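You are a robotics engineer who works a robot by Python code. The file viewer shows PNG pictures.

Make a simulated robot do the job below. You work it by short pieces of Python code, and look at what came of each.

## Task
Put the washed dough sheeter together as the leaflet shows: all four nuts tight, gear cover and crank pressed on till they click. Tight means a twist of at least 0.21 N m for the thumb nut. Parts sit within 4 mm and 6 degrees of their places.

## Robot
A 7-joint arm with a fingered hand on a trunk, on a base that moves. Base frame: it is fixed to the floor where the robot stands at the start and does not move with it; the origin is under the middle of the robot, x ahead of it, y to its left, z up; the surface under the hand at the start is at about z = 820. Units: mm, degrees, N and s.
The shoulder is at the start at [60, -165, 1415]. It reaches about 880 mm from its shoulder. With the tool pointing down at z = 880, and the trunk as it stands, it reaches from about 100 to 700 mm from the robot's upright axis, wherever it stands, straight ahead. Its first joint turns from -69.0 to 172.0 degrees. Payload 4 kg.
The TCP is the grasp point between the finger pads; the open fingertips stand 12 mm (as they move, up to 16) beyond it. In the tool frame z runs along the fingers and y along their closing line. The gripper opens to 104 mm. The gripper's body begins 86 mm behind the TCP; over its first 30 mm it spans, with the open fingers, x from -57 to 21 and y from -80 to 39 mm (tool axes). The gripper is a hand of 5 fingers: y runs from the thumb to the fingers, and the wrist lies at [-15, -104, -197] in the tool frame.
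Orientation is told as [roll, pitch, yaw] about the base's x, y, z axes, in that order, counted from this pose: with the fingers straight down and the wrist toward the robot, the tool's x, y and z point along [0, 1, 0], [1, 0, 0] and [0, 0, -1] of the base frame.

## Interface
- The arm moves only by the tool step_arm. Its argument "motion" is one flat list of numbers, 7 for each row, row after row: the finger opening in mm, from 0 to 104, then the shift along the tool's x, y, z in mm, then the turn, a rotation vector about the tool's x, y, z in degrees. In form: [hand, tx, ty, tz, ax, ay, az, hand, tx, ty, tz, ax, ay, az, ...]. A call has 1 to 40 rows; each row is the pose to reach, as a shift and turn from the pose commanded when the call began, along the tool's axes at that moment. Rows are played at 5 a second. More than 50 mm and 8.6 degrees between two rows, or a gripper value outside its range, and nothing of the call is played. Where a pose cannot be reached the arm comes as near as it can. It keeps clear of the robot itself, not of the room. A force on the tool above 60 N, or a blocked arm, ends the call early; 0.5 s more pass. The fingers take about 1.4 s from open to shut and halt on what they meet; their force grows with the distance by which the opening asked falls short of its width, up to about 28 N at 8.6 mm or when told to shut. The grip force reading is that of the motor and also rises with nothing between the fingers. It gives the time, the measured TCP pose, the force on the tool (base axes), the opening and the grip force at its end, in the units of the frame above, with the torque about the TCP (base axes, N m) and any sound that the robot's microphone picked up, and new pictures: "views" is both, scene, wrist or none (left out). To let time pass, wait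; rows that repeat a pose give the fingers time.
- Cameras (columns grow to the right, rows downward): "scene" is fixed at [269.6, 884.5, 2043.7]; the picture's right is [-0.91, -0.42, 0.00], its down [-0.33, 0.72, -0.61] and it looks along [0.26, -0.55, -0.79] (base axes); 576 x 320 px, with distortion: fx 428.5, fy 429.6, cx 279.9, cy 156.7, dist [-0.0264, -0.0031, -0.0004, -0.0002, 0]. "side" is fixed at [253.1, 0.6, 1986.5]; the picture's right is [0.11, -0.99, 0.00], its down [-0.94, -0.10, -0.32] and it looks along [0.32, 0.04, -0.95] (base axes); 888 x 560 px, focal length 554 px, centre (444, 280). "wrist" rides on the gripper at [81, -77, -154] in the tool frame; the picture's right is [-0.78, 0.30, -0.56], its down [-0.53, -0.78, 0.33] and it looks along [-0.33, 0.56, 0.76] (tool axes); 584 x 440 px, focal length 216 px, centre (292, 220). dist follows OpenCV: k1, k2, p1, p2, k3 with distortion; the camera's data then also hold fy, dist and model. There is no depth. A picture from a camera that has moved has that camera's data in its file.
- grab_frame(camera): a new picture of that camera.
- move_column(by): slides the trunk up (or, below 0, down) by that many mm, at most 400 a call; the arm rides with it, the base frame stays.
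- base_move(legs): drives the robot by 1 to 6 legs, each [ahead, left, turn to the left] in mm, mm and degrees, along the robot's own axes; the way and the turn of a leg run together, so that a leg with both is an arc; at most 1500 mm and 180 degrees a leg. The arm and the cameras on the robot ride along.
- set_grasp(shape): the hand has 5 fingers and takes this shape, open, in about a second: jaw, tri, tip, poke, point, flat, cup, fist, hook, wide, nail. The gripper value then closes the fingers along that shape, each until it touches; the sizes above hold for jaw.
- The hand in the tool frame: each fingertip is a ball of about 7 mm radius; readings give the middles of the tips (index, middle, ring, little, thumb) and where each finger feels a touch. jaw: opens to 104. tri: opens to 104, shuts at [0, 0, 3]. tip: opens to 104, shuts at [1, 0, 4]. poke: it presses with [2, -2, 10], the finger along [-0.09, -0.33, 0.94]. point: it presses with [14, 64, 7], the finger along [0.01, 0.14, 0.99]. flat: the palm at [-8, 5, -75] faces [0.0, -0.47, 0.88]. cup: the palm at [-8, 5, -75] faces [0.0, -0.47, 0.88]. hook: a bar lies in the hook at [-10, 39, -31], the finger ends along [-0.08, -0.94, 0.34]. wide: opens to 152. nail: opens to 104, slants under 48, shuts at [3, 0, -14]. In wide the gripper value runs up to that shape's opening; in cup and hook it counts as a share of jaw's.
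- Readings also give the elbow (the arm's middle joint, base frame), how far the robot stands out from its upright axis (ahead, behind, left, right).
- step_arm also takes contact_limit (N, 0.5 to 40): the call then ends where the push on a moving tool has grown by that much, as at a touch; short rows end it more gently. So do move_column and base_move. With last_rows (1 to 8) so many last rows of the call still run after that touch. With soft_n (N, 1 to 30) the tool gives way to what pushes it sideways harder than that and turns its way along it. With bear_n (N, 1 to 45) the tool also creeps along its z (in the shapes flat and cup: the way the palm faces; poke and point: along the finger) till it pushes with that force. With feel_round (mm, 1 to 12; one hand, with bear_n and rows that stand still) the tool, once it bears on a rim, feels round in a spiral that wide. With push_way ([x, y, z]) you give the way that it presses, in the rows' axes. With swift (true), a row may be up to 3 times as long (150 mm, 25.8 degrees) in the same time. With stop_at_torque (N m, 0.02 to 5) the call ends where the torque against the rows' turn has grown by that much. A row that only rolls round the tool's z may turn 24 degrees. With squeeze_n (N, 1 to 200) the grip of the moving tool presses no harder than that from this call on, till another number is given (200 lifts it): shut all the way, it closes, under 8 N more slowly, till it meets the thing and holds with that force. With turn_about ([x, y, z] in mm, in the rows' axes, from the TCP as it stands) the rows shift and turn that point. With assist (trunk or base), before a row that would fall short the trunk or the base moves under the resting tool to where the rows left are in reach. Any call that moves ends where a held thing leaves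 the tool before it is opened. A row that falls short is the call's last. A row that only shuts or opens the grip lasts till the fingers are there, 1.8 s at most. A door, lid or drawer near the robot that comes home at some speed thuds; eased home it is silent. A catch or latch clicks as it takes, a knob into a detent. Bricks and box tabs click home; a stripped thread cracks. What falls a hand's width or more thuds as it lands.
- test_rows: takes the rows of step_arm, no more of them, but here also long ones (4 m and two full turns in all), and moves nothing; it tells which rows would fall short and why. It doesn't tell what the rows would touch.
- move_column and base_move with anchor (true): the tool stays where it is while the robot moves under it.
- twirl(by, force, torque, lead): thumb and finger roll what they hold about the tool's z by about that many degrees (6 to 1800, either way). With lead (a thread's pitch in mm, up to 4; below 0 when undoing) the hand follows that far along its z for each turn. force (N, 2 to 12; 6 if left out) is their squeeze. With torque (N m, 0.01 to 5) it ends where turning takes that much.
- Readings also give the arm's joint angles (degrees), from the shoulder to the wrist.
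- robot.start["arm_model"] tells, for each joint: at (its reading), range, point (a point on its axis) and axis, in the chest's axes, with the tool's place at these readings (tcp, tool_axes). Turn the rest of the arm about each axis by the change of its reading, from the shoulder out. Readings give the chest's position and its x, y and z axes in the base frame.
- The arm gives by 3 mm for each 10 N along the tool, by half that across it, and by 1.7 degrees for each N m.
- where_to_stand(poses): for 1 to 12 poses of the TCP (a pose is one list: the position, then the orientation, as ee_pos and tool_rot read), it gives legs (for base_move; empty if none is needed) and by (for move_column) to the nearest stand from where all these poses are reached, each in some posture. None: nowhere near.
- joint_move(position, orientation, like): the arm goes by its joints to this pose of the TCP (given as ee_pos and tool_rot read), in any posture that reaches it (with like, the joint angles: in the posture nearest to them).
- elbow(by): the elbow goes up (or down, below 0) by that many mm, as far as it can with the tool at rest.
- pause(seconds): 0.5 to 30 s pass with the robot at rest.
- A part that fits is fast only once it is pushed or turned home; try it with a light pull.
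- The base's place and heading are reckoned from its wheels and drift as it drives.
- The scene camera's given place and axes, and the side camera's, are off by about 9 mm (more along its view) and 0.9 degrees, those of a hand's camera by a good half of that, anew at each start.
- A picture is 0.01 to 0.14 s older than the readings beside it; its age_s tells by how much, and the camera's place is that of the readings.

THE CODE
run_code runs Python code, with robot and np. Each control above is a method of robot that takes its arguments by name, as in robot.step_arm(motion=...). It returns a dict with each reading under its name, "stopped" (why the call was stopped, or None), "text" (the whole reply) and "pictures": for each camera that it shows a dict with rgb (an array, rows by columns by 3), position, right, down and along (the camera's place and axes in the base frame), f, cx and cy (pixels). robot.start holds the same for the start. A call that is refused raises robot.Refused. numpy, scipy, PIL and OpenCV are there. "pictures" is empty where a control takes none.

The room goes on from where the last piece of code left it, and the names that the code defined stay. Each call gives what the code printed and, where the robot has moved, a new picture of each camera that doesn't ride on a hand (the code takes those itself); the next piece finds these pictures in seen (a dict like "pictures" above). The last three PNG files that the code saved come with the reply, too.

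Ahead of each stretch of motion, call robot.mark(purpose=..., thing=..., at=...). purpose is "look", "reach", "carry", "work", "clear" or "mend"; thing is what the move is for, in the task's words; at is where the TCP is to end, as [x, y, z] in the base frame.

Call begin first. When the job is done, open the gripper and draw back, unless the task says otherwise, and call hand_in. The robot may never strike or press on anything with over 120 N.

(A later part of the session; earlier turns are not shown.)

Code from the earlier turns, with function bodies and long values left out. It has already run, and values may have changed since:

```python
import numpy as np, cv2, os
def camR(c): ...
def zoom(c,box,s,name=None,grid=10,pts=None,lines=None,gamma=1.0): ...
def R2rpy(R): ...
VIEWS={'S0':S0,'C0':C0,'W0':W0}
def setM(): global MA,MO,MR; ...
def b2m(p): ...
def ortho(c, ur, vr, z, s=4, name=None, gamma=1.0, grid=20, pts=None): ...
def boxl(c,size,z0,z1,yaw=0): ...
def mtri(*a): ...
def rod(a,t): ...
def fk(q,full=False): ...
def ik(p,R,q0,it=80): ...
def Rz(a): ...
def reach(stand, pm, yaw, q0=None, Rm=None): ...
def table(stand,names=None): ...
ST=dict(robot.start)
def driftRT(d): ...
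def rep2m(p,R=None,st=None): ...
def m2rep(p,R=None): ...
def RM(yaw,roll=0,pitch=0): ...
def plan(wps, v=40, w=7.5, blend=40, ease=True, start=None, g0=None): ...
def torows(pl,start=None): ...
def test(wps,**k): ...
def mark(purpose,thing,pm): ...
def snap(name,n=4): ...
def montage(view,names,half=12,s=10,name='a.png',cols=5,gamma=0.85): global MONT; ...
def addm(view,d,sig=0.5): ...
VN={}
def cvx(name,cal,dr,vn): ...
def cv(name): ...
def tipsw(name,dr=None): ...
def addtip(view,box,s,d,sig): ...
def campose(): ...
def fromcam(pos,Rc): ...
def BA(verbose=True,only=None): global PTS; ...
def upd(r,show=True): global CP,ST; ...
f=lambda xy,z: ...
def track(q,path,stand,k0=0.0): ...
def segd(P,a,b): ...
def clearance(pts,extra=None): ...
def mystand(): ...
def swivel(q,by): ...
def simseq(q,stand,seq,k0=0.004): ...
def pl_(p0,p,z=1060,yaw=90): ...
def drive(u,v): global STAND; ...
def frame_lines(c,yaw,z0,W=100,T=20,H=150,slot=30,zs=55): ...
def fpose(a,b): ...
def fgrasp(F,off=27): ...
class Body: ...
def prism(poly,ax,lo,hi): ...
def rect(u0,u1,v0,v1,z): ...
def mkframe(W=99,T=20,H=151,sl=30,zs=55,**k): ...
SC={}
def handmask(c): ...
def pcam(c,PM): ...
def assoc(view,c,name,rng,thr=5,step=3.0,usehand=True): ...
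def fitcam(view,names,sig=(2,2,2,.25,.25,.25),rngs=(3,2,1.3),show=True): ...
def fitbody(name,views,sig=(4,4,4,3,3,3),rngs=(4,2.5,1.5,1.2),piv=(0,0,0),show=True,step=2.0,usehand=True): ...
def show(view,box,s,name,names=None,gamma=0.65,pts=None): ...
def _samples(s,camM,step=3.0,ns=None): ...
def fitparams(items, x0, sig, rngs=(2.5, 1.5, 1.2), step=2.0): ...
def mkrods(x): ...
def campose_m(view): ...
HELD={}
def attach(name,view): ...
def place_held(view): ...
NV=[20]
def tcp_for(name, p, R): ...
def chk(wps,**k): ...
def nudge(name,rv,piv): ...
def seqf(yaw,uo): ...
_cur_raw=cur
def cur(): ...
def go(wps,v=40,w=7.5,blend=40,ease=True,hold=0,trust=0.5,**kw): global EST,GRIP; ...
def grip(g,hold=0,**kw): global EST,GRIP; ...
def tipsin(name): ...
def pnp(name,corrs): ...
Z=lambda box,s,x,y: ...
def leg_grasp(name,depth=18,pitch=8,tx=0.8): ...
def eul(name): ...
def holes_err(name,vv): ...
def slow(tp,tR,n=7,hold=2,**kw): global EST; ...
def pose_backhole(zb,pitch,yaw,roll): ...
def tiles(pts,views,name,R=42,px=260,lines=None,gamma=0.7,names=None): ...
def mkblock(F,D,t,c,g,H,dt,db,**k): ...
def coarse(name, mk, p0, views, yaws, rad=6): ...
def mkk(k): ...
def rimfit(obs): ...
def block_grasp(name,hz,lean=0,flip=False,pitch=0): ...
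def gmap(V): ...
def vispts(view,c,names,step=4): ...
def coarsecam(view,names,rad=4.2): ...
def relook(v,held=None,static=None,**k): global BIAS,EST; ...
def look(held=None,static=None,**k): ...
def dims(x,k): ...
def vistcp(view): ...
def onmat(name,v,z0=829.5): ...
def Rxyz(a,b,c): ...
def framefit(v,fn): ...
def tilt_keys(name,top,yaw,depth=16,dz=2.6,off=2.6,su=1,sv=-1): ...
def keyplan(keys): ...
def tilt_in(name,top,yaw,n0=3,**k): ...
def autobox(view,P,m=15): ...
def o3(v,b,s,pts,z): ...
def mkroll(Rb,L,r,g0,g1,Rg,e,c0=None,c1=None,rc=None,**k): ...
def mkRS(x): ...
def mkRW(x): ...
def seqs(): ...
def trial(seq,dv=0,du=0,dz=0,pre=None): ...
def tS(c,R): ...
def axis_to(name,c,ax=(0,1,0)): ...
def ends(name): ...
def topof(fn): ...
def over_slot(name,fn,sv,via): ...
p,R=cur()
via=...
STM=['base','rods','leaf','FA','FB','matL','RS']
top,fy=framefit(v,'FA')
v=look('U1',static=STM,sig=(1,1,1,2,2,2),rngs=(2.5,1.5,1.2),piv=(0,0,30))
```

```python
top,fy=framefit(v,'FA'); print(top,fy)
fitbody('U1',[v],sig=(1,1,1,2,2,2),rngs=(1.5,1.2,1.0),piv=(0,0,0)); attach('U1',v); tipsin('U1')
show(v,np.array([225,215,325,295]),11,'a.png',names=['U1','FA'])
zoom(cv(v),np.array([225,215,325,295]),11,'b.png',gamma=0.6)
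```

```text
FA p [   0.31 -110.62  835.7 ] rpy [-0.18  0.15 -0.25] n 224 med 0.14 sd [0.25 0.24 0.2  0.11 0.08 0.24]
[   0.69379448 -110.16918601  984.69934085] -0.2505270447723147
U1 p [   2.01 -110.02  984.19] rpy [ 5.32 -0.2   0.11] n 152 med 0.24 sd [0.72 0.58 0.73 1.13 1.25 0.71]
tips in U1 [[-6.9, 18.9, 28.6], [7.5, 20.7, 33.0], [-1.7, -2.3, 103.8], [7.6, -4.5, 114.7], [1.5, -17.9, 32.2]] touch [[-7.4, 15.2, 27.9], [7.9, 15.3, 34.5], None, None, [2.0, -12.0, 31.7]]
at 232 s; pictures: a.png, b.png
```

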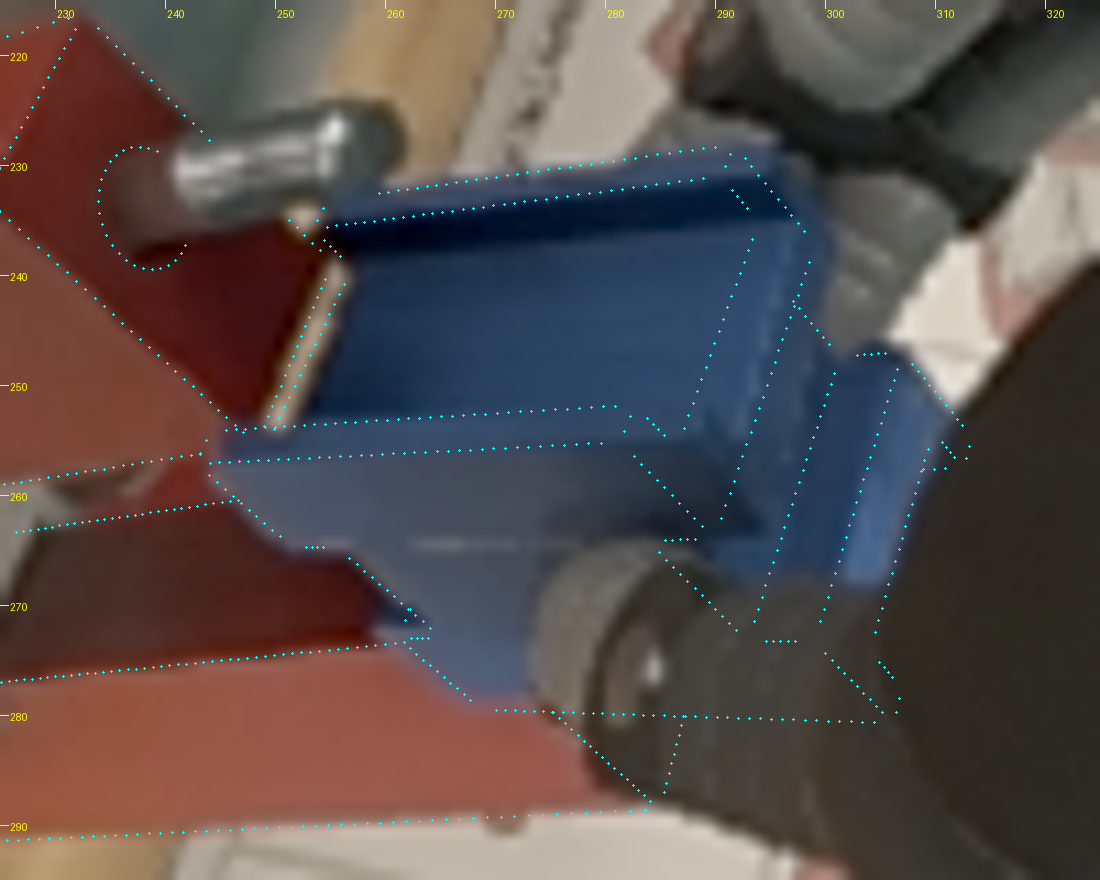

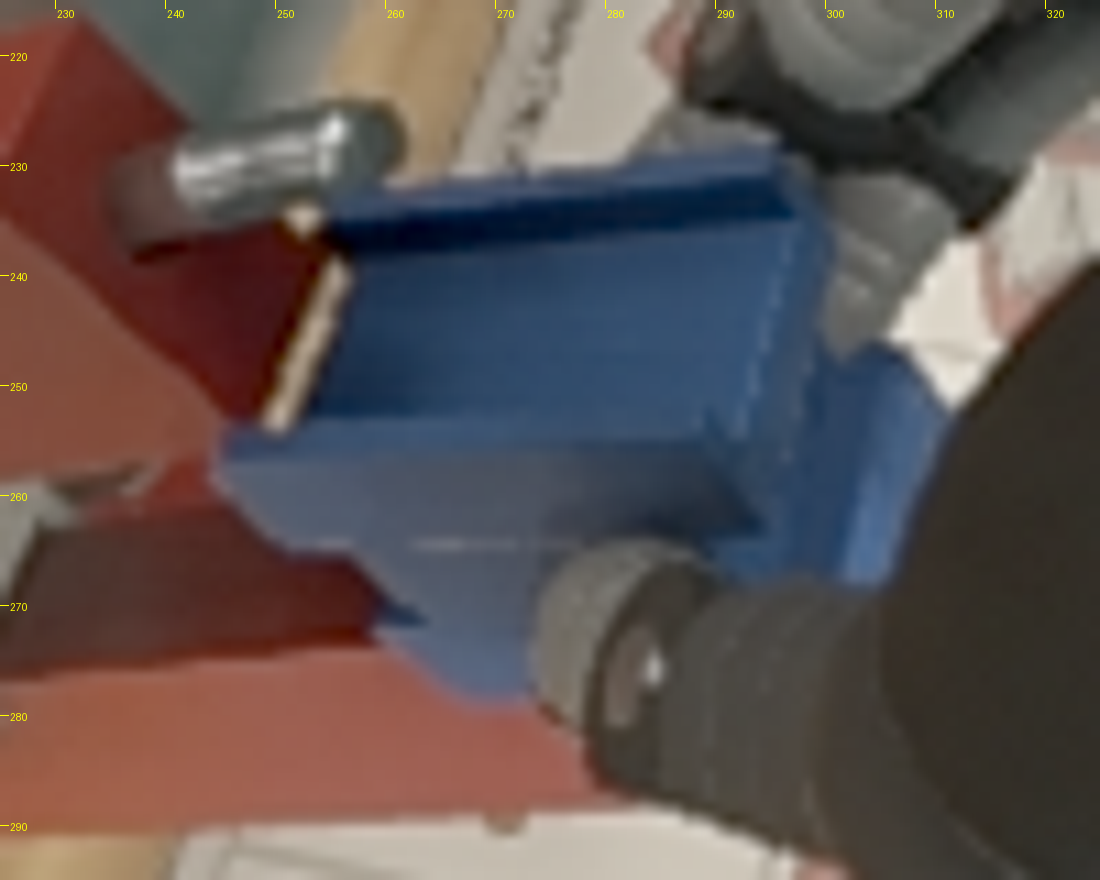

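```python
px=lambda X,Y:np.array([225+X/11,215+Y/11])
pnp('U1',[(v,(-21,-14,0),px(222,460)),(v,(-21,-10.65,0),px(222,432)),(v,(-21,14,46),px(775,143)),(v,(-21,10.65,46),px(778,175)),(v,(-15,10.65,46),px(797,218)),(v,(-15,10.65,0),px(350,262)),(v,(-7.5,-14,0),px(285,550)),(v,(7.5,-14,0),px(370,630)),(v,(21,-14,0),px(455,695)),(v,(-7.5,-14,46),px(765,525)),(v,(7.5,14,46),px(880,345))])
fitbody('U1',[v],sig=(1,1,1,2,2,2),rngs=(1.5,1.2,1.0),piv=(0,0,0)); attach('U1',v); tipsin('U1')
show(v,np.array([225,215,325,295]),11,'a.png',names=['U1','FA'])
b=SC['U1']
for sx in(-1,1):
    for sy in(-1,1): print(sx,sy,np.round(b.p+b.R@[15*sx,10.65*sy,-0.6]-top,1))
```

```text
pnp [   3.7 -107.6  979.1] [-0.7  8.2  1.1] 1.08
U1 p [   0.51 -110.2   981.91] rpy [-0.6   8.12  2.13] n 154 med 0.21 sd [0.89 0.74 0.87 0.66 0.89 0.74]
tips in U1 [[-9.5, 16.2, 31.7], [4.1, 17.0, 38.2], [-15.9, -12.8, 104.1], [-8.3, -16.4, 115.9], [-2.5, -21.0, 32.5]] touch [[-9.9, 12.6, 30.5], [4.2, 11.5, 39.2], None, None, [-1.8, -15.2, 32.7]]
-1 -1 [-14.7 -11.2  -1.2]
-1 1 [-15.5  10.1  -1.4]
1 -1 [ 15.  -10.1  -5.4]
1 1 [14.2 11.2 -5.6]
at 232 s; pictures: a.png
```

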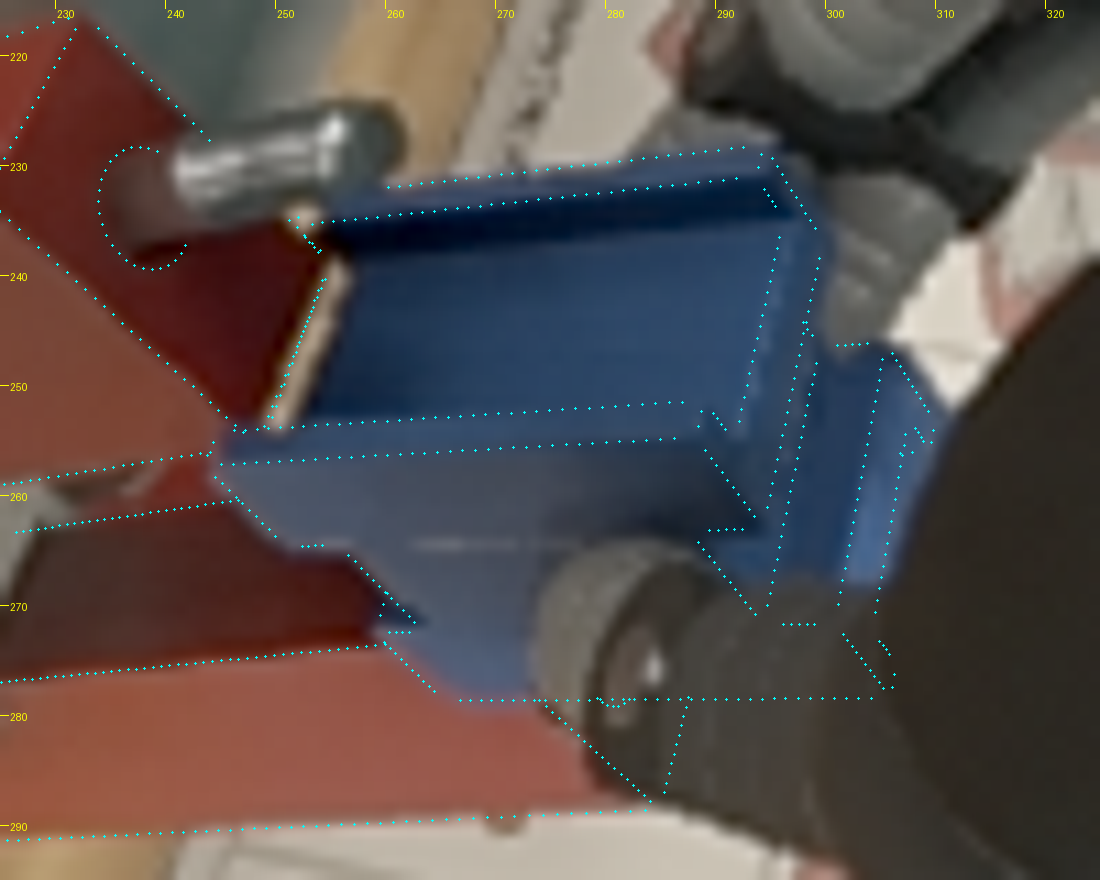

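```python
mark('mend','second blue block',[0,-110,1003])
Y=Rz(fy-0.2); t=np.array([top[0]-0.3,top[1]-0.1,0])
keys=[(tcp_for('U1',t+[0,0.2,982.8],Y@Rxyz(0,6.5,0)),2),(tcp_for('U1',t+[-0.2,0.1,977],Y@Rxyz(0,4,0)),3),(tcp_for('U1',t+[-0.3,0,968],Y@Rxyz(0,3,0)),3)]
r=upd(robot.step_arm(motion=torows(keyplan(keys)),contact_limit=6))
v=look('U1',static=STM,sig=(1,1,1,2,3,2),rngs=(3,2,1.2),piv=(0,0,30)); tipsin('U1')
show(v,np.array([215,205,335,305]),9,'a.png',names=['U1','FA'])
```

```text
t 233.9 stop None | M [  -3.2 -109.4 1004.8] [-26.8  -7.2  90.7] F [ 1.7 -1.5 -0.4] T [-0.03 -0.03  0.03] gap 19.7 gf 12.3 q [ 105  121 -124   97  135  -59 -127] elb [-376 -198 1289] {'touch': [[8.1, 11.4, 3.7], [-9.0, 11.7, 4.1], None, None, [-1.1, -15.8, 2.7]]}
W87 cam [ 0.7  -1.69  0.29  0.08 -0.11 -0.03] n 795 med 0.29
  vis TCP [  -3.3 -109.  1005.3] [-26.86, -7.19, 90.54] vis-read [-0.9  2.6  0.3]
U1 p [   0.27 -109.54  969.2 ] rpy [0.16 1.38 0.2 ] n 127 med 0.27 sd [0.96 0.6  0.65 0.56 0.91 0.69]
tips in U1 [[-9.1, 16.8, 30.9], [5.4, 16.5, 37.6], [-13.4, -11.4, 103.8], [-5.5, -14.9, 115.4], [-2.3, -20.4, 31.8]] touch [[-9.9, 12.8, 30.4], [5.4, 12.3, 38.1], None, None, [-2.0, -14.8, 32.3]]
at 234 s; pictures: scene, side, a.png
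```

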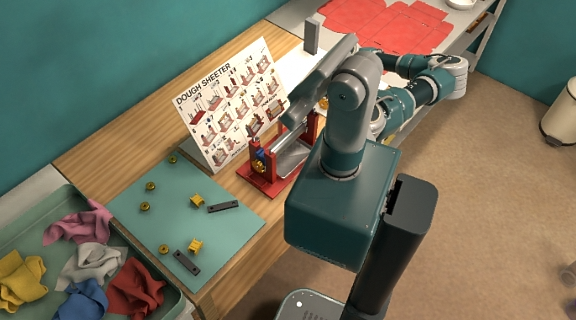

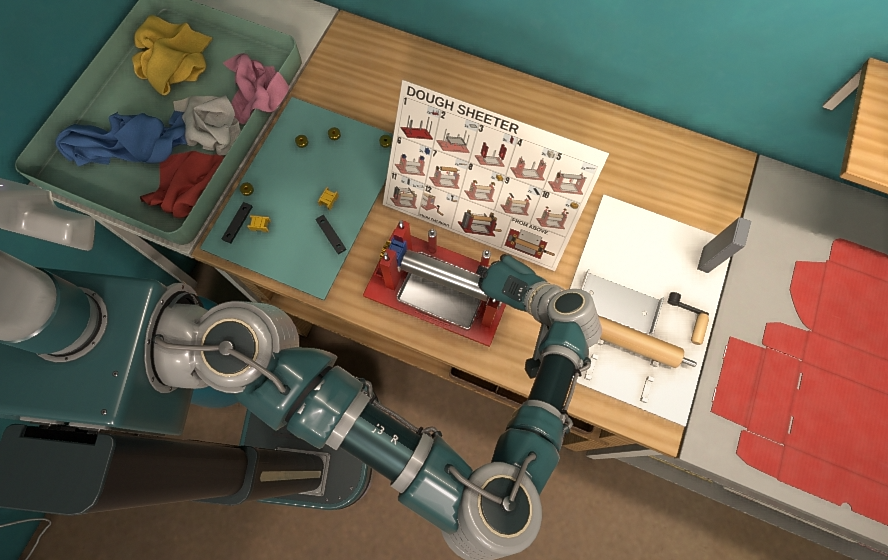

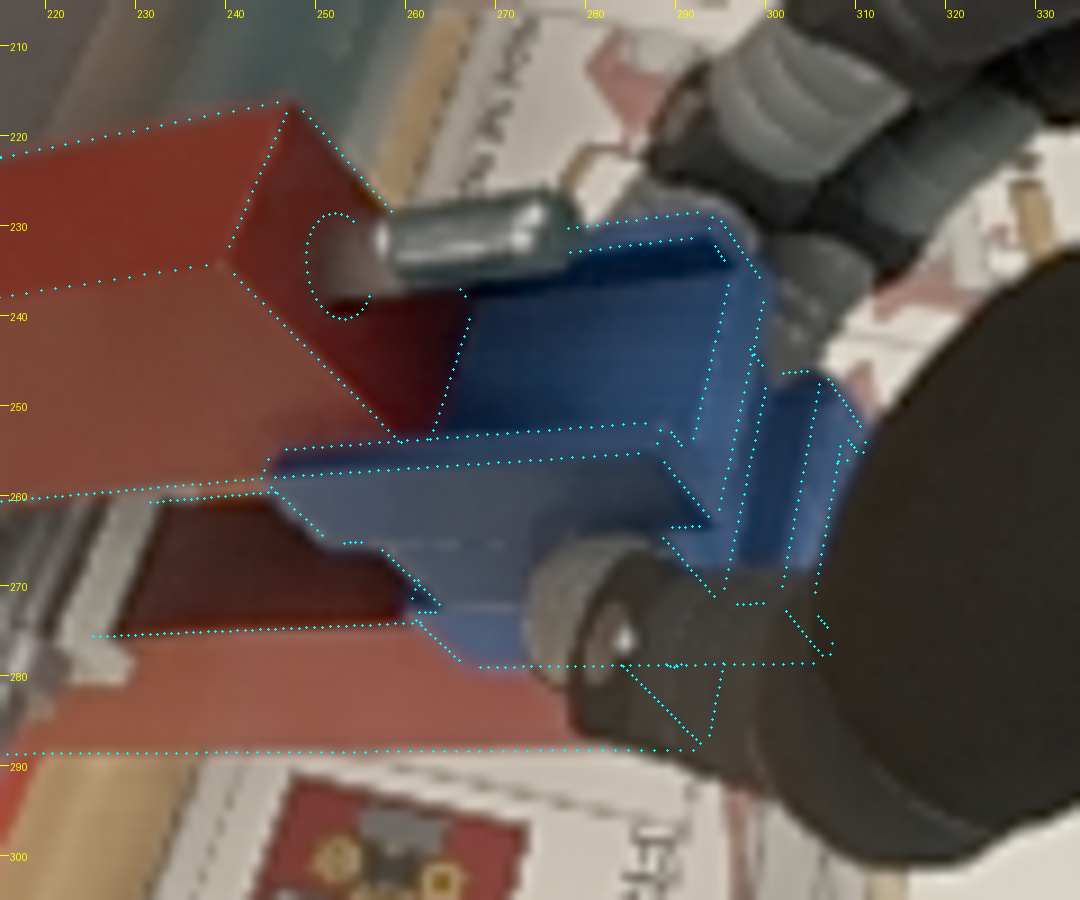

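```python
mark('carry','second blue block',[0,-110,958])
p,R=cur()
r=go([(np.array([p[0]+0.3,p[1]-0.6,958]),RM(90.3,-25.5,-7.2),None)],v=20,contact_limit=4,hold=1)
v=look('U1',static=STM,sig=(1,1,1,1,1,1),rngs=(2,1.5,1.2),piv=(0,0,30))
show(v,np.array([180,140,400,360]),4.5,'a.png',names=['U1','FA','rods','RS'])
```

```text
t 236.4 stop None | M [  -2.7 -109.   956. ] [-25.4  -7.3  90.2] F [0.1 0.7 0.3] T [-0.04 -0.02  0.05] gap 19.5 gf 12.2 q [ 110  118 -136   92  137  -56 -132] elb [-357 -197 1281] {'touch': [[9.0, 10.7, 4.1], [-8.9, 11.8, 3.8], None, None, [0.2, -15.6, 3.3]]}
W88 cam [ 2.33 -2.96  0.1   0.22  0.05  0.05] n 648 med 0.26
  vis TCP [  -2.3 -108.7  957.5] [-25.41, -7.14, 90.01] vis-read [-0.4  2.7  1.5]
U1 p [   0.16 -109.53  921.01] rpy [0.05 2.72 0.18] n 109 med 0.21 sd [0.94 0.54 0.69 0.54 0.69 0.7 ]
at 236 s; pictures: scene, side, a.png
```

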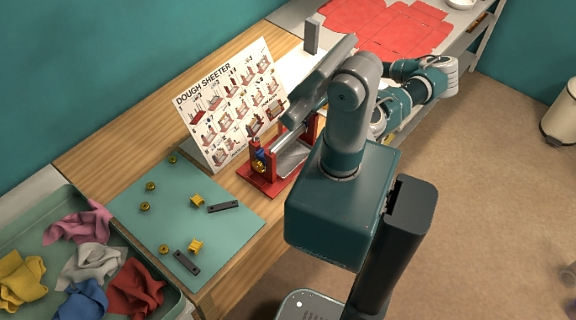

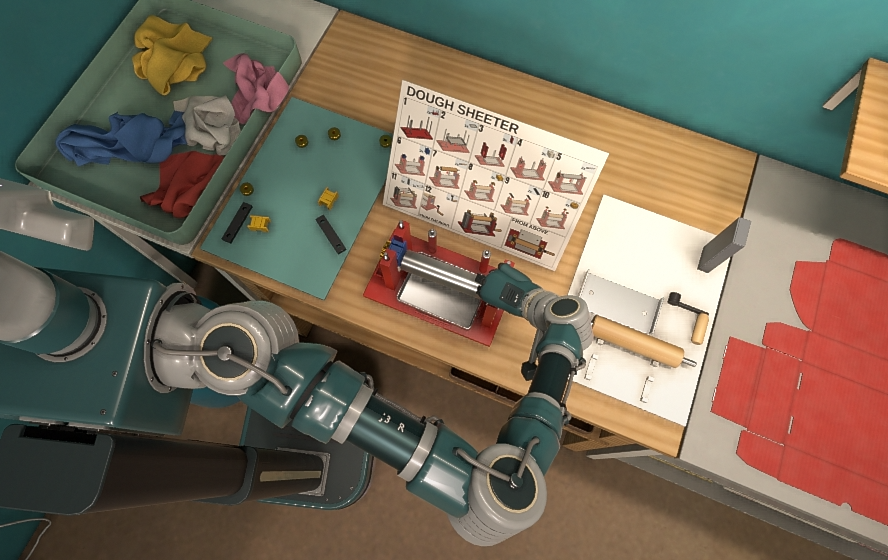

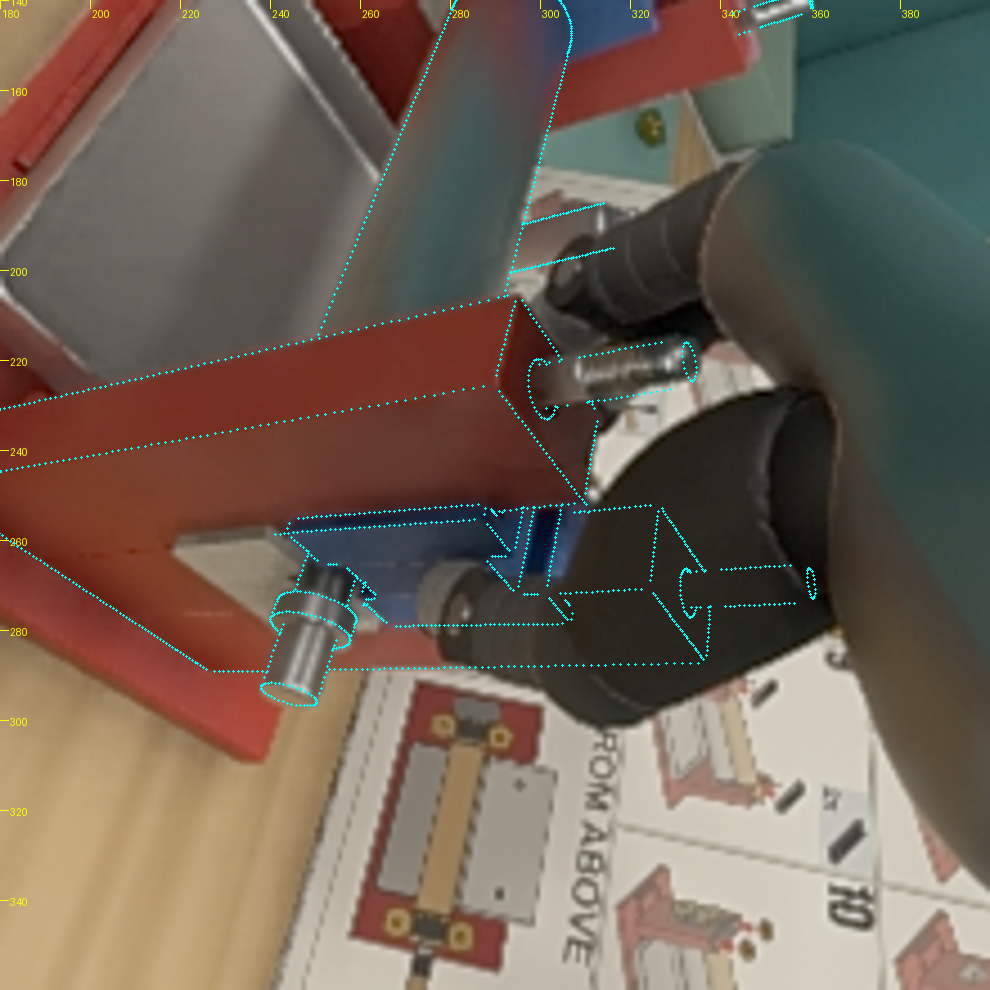

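```python
mark('clear','second blue block',[0,-110,1045])
r=grip(42); HELD.clear(); SC['U1'].p=np.array([0.2,-110.2,916.5]); SC['U1'].R=np.eye(3)
v=look(static=STM); fitbody('U1',[v],sig=(.5,.5,3,.5,.5,1),rngs=(3,2,1.2))
show(v,np.array([180,140,400,360]),4.5,'a.png',names=['U1','FA','W2'])
p,R=cur(); w1=[([p[0],p[1],1040],None,None)]
for pit in(-6,-12,-18,-25):
    RG=RM(0,0,pit); gW=SC['RW'].p+[0,14,0]+RG@[0,0,3]
    w2=[((-5,-170,1052),RM(75,-20,-8),50),((-10,-330,1010),RM(15,-5,pit),64),(gW-RG@[0,0,62],RG,66)]
    print(pit); chk(w1+w2,v=45,w=8); chk(w1+w2+[(gW,None,None)],v=45,w=8)
```

```text
t 238.9 stop None | M [  -2.1 -108.7  956.9] [-25.3  -7.3  90.1] F [ 0.   0.  -0.6] T [-0.    0.01 -0.01] gap 39.9 gf 0.1 q [ 110  118 -136   92  137  -56 -132] elb [-357 -197 1281] {'mean force': [0.2, 0.38, -0.1]}
W89 cam [ 2.36 -2.74 -0.02  0.22  0.03  0.09] n 651 med 0.29
  vis TCP [  -1.9 -108.8  957.5] [-25.39, -7.2, 89.96] vis-read [-0.3  2.5  1.6]
U1 p [   0.28 -111.21  917.74] rpy [-0.31 -0.05  0.44] n 127 med 0.23 sd [0.56 0.47 0.55 0.58 0.48 0.73]
-6
rows 16 err 0 clear 84 lim 1 [ 149  119 -145   40  115  -48  -69] | every row is in reach
rows 17 err 20 clear 84 lim 0 [ 170  123 -147   22  103  -51  -81] | would fall short: row 17 (row 17: joint 1, 3 at its end (1 is at the shoulder); short by 19.0 mm and 0.0 degrees; the last pose is in reach with the trunk moved by -150.0 mm; with assist the robot looks for a place from which the rows are in reach)
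-12
rows 16 err 0 clear 84 lim 3 [ 145  121 -144   42  127  -45  -77] | every row is in reach
rows 17 err 14 clear 84 lim 0 [ 170  124 -147   20  113  -52  -90] | would fall short: row 17 (row 17: joint 1, 3 at its end (1 is at the shoulder); short by 11.0 mm and 0.0 degrees; the last pose is in reach with the trunk moved by -150.0 mm; with assist the robot looks for a place from which the rows are in reach)
-18
rows 16 err 0 clear 84 lim 6 [ 145  124 -141   41  132  -46  -86] | every row is in reach
rows 17 err 14 clear 84 lim 0 [ 170  125 -147   17  122  -53  -98] | would fall short: row 17 (row 17: joint 1, 3 at its end (1 is at the shoulder); short by 14.0 mm and 0.0 degrees; the last pose is in reach with the trunk moved by -150.0 mm; with assist the robot looks for a place from which the rows are in reach)
-25
rows 16 err 0 clear 84 lim 11 [ 149  128 -136   39  135  -50  -94] | every row is in reach
rows 17 err 17 clear 84 lim 0 [ 170  126 -146   14  133  -56 -108] | would fall short: row 17 (row 17: joint 1, 3 at its end (1 is at the shoulder); short by 20.0 mm and 0.0 degrees; the last pose is in reach with the trunk moved by -150.0 mm; with assist the robot looks for a place from which the rows are in reach)
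at 239 s; pictures: scene, side, a.png
```

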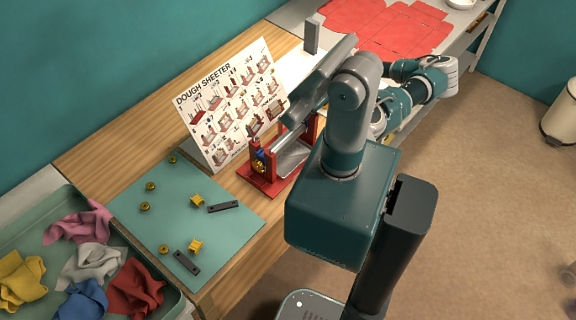

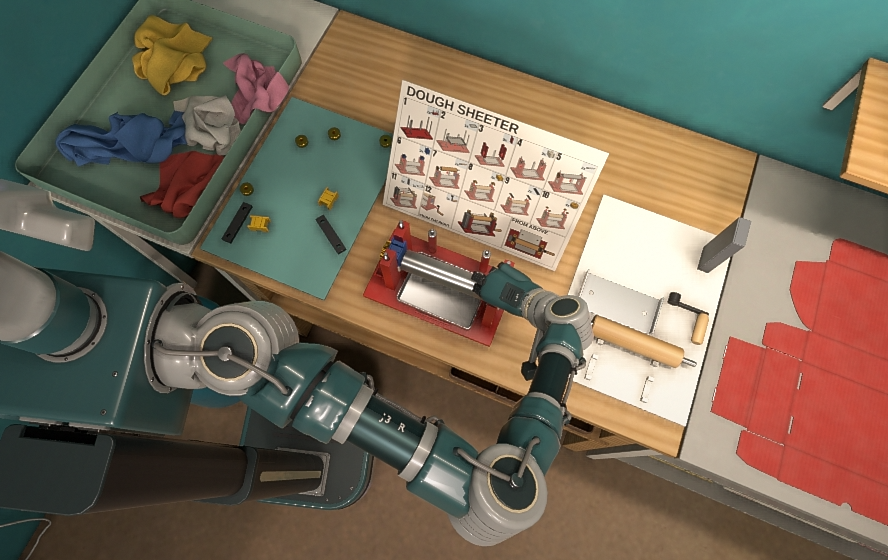

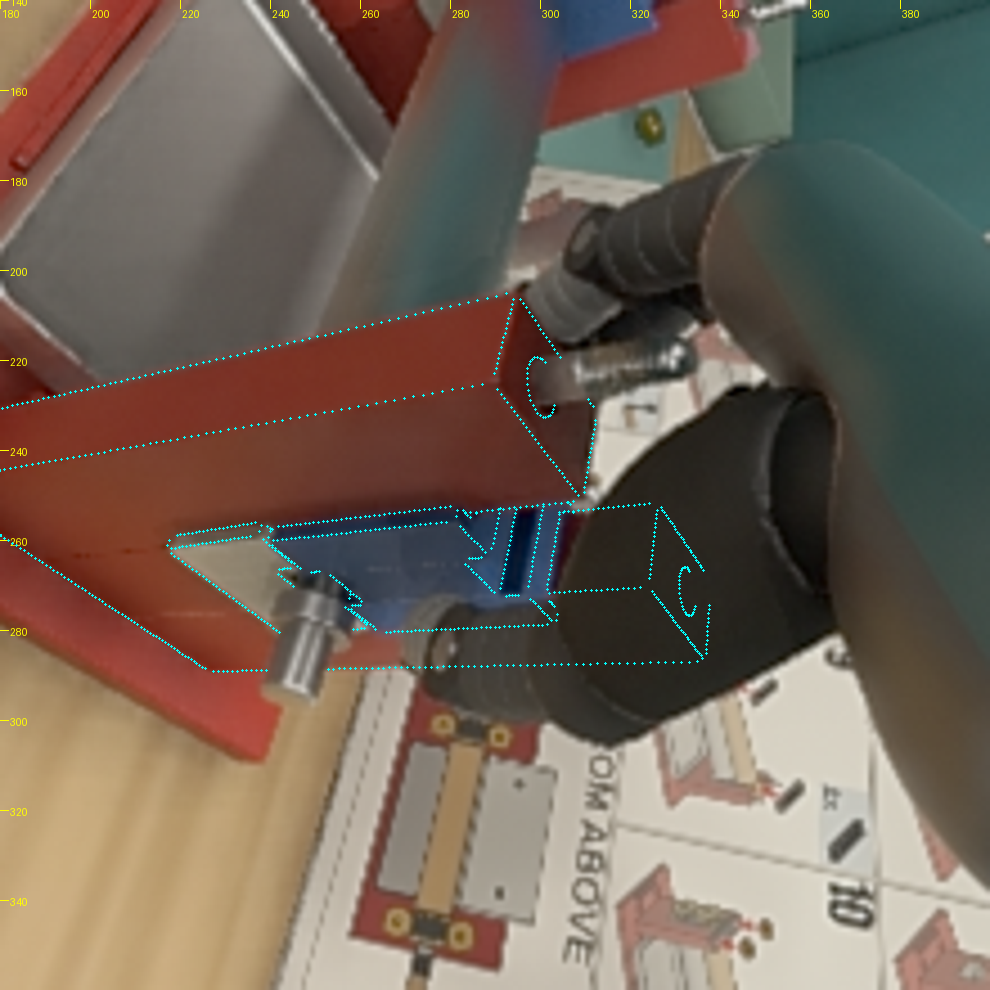

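```python
RG=RM(0,0,-10); gW=SC['RW'].p+[0,14,0]+RG@[0,0,3]
r=go(w1,v=42)
mark('reach','wooden roller',gW)
w2=[((-5,-170,1052),RM(75,-20,-8),50),((0,-330,1030),RM(15,-5,-10),64),(gW-RG@[0,0,55]+[0,0,60],RG,66)]
chk(w2,v=45,w=8)
r=go(w2,v=45,w=8)
r=upd(robot.move_column(by=-60))
STR=['base','rods','leaf','FA','FB','RW']
v=look(static=STR)
show(v,np.array([100,60,484,440]),3,'a.png',names=STR)
chk([(gW,RG,None)],v=20)
```

```text
t 240.1 stop None | M [  -2.7 -110.3 1039.1] [-25.4  -7.3  90.1] F [-0.8 -0.   0. ] T [0.03 0.02 0.  ] gap 39.9 gf 0.1 q [ 102  122 -117   99  134  -62 -122] elb [-380 -198 1300] {}
rows 14 err 0 clear 145 lim 9 [ 123  115 -138   52  138  -40  -71] | every row is in reach
t 244.1 stop None | M [  29.3 -394.3  967.8] [ -0.1 -10.    0.2] F [-0.5 -0.   0.1] T [-0.    0.01  0.  ] gap 66.3 gf 0.1 q [ 122  115 -136   53  136  -40  -70] elb [-326 -196 1262] {}
t 245.4 stop None | M [  29.  -394.4  907.5] [ -0.  -10.    0.3] F [ 0.1  0.4 -0.8] T [ 0.    0.02 -0.03] gap 66.3 gf 0.0 q [ 122  115 -136   53  136  -40  -70] elb [-325 -199 1202] {}
W90 cam [-1.65 -1.75 -4.11  0.46 -0.07  0.02] n 225 med 0.34
  vis TCP [  27.5 -393.7  907.5] [-0.23, -9.73, 0.02] vis-read [-1.9  3.2  1.3]
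rows 5 err 0 clear 198 lim 3 [ 151  121 -143   40  116  -47  -73] | every row is in reach
at 245 s; pictures: scene, side, a.png
```

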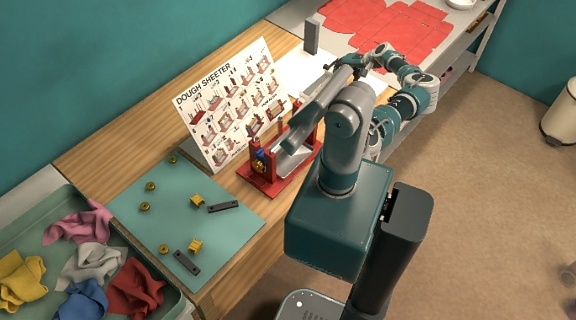

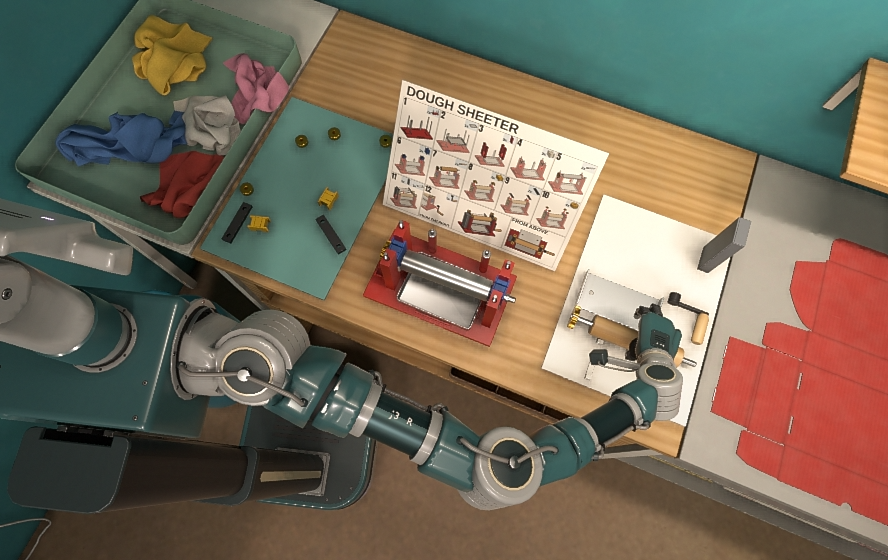

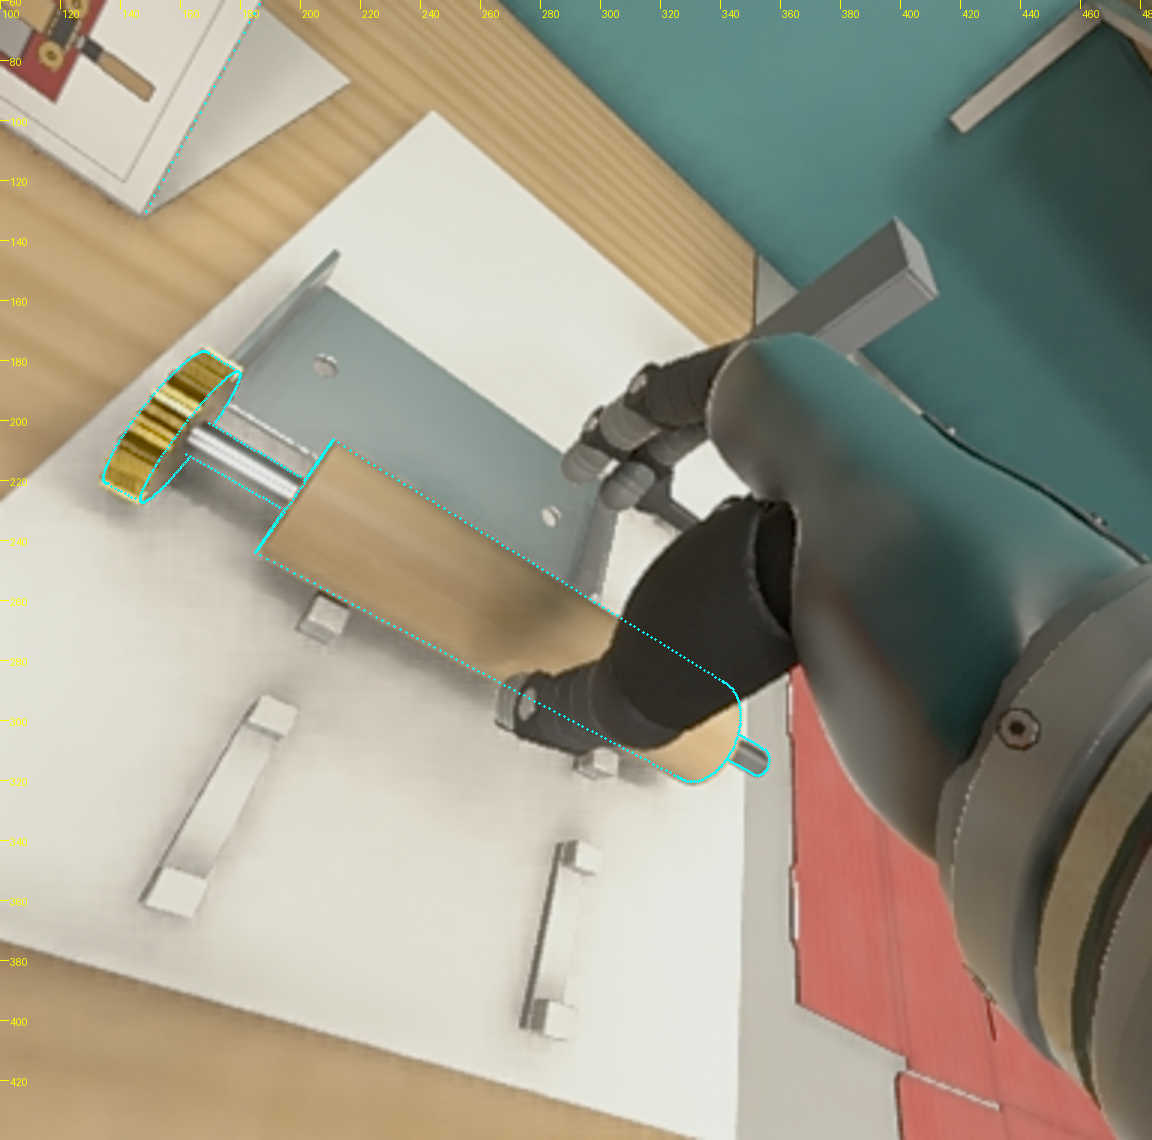

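```python
gW=SC['RW'].p+[0.8,14,0]+RG@[0,0,2]
r=go([(gW-RG@[0,0,28],RG,None),(gW,RG,None)],v=22,blend=10,contact_limit=5,hold=1)
v=look(static=STR); print(gW)
if r['stopped'] is None and np.linalg.norm(cur()[0]-gW)<4:
    r=grip(0,squeeze_n=24)
    mark('carry','wooden roller',[0,14,960])
    attach('RW',v)
    p,R=cur(); r=slow(p+[0,0,14],R,n=4,hold=3)
    v=look(static=['base','rods','leaf','FA','FB']); fitbody('RW',[v],sig=(3,2,4,3,.01,3),rngs=(5,3,2,1.2)); attach('RW',v)
show(v,np.array([100,60,484,440]),3,'a.png',names=STR); print(ST['fingertips'])
```

```text
t 248.2 stop None | M [  38.1 -395.7  853.4] [ 0.2 -9.9  0.2] F [-0.3 -0.2 -0.4] T [-0.01  0.03 -0.01] gap 66.4 gf 0.1 q [ 150  120 -144   40  119  -47  -73] elb [-293 -175 1134] {}
W91 cam [-4.53 -1.27 -0.23  0.   -0.02  0.13] n 216 med 0.36
  vis TCP [  40.7 -393.8  849.6] [0.04, -9.9, 0.27] vis-read [ 1.3  4.8 -2.4]
[  36.1660068  -394.79006423  854.24636087]
[[9.2, 38.9, 3.9], [-7.7, 39.5, 3.7], [-25.0, -6.9, -55.4], [-35.8, -8.3, -62.0], [0.6, -39.6, 3.3]]
at 248 s; pictures: scene, side, a.png
```

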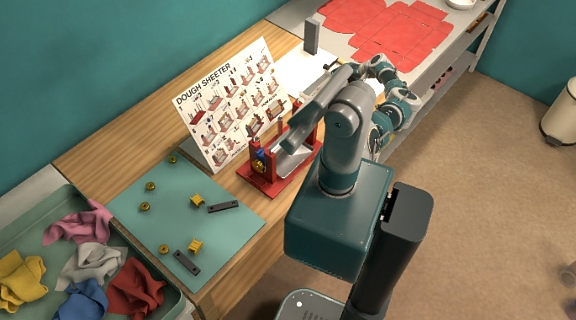

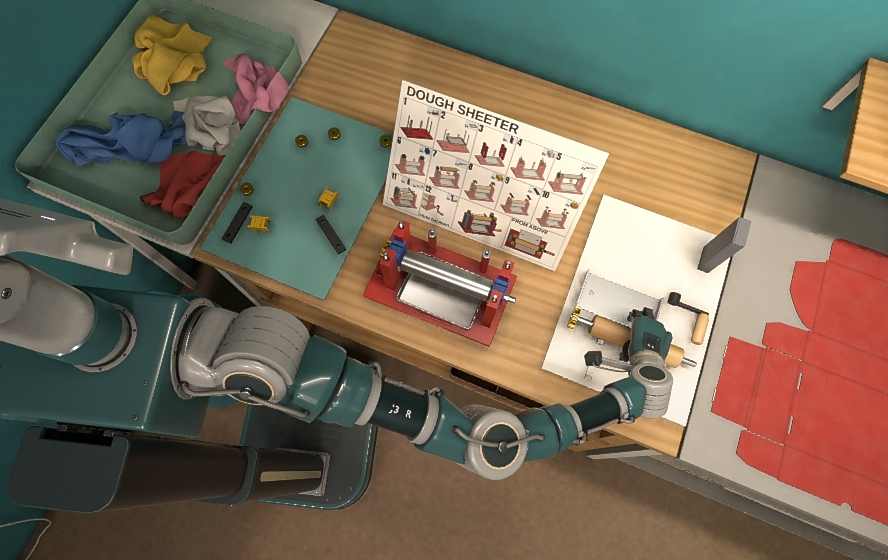

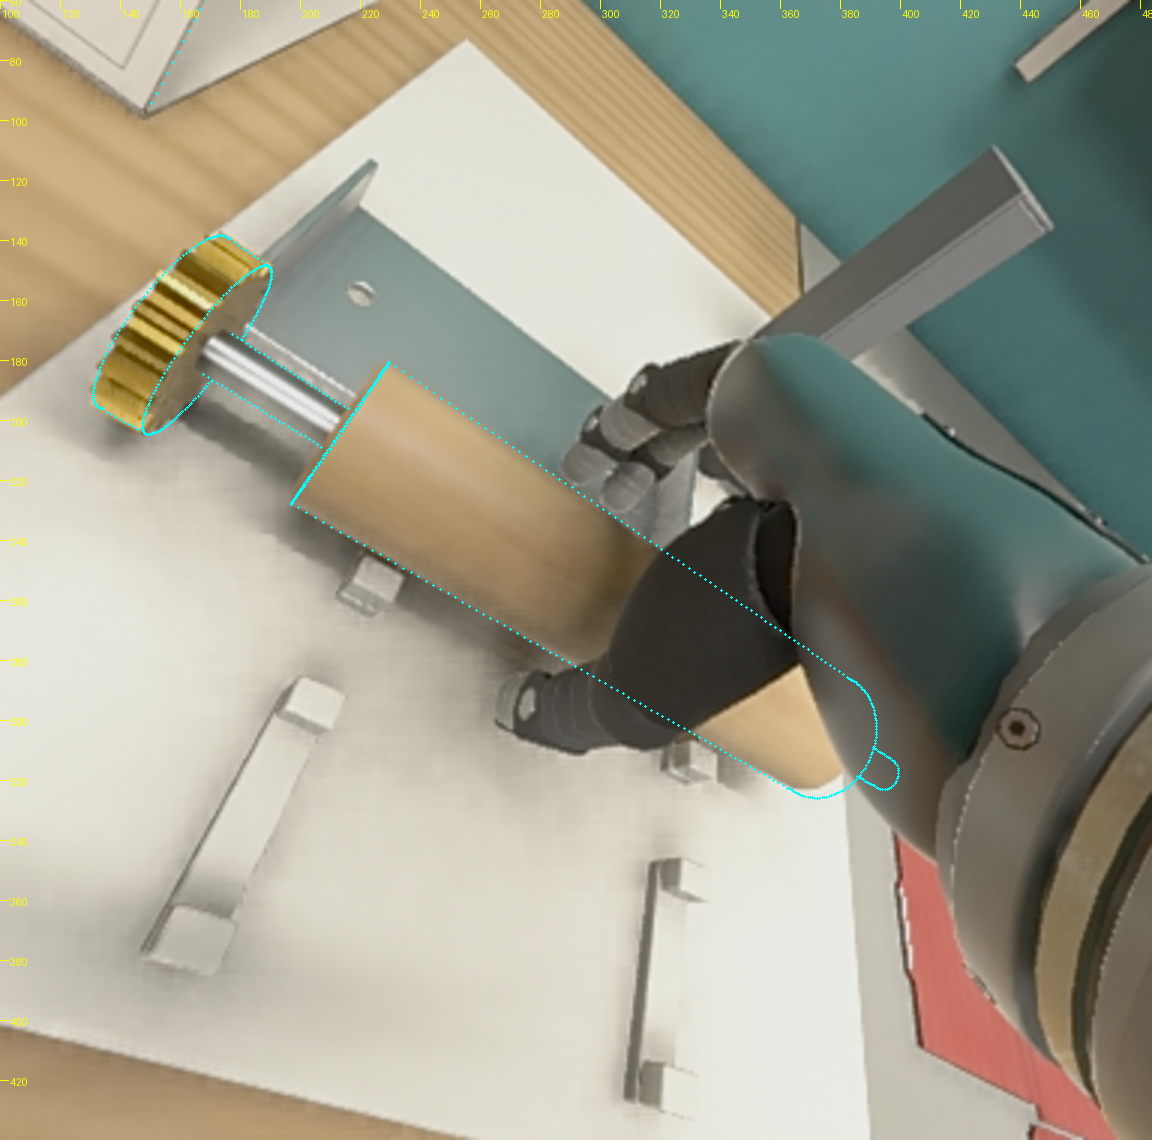

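```python
BIAS=np.array([-1.2,3.0,0.4]); EST=(ST['time_s'],_cur_raw()[0]+BIAS,_cur_raw()[1]); print(cur()[0])
VN[v]=np.r_[camR(VIEWS[v])@MR@BIAS*0.5,0,0,0]
r=grip(0,squeeze_n=24)
mark('carry','wooden roller',[0,14,960])
attach('RW',v)
p,R=cur(); r=slow(p+[0,0,14],R,n=4,hold=3)
NV[0]+=1; v='W%d'%NV[0]; snap(v); VN[v]=np.r_[camR(VIEWS[v])@MR@BIAS*0.5,0,0,0]; place_held(v)
fitbody('RW',[v],sig=(3,2,4,3,.01,3),rngs=(5,3,2,1.2)); attach('RW',v)
show(v,np.array([100,60,484,440]),3,'a.png',names=STR); print(ST['fingertips'],vistcp(v)[0],cur()[0])
```

```text
[  38.17414018 -395.65116464  852.41231133]
t 250.8 stop None | M [  37.6 -395.5  854. ] [  0.3 -10.    0.1] F [ 0.3  0.1 -0.8] T [ 0.03 -0.01 -0.01] gap 29.6 gf 24.2 q [ 150  120 -144   40  119  -47  -73] elb [-296 -176 1136] {'mean force': [0.05, 0.04, -0.15], 'touch': [[8.6, 16.8, 1.0], [-8.8, 17.3, 3.1], None, None, [0.3, -25.7, 1.0]]}
t 253.0 stop None | M [  36.4 -394.1  868.2] [  0.2 -10.    0.2] F [-0.2  1.  -3.7] T [ 0.04 -0.02  0.02] gap 29.3 gf 24.3 q [ 149  122 -136   44  110  -49  -68] elb [-300 -170 1133] {'mean force': [-0.19, -0.18, -3.41], 'touch': [[9.0, 16.6, 2.5], [-9.4, 17.0, 3.3], None, None, [-1.2, -24.5, 0.2]]}
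RW p [  35.65 -408.18  869.8 ] rpy [ 0.95 -0.08 -0.29] n 256 med 0.36 sd [0.54 0.13 0.66 0.29 0.01 0.26]
[[9.1, 20.7, 4.7], [-9.9, 20.3, 4.1], [-24.9, -5.6, -65.2], [-37.3, -6.1, -69.9], [-1.3, -27.3, 2.8]] [  38.74327206 -394.63067402  867.50286298] [  36.36636627 -394.14127742  868.1550415 ]
at 253 s; pictures: scene, side, a.png
```

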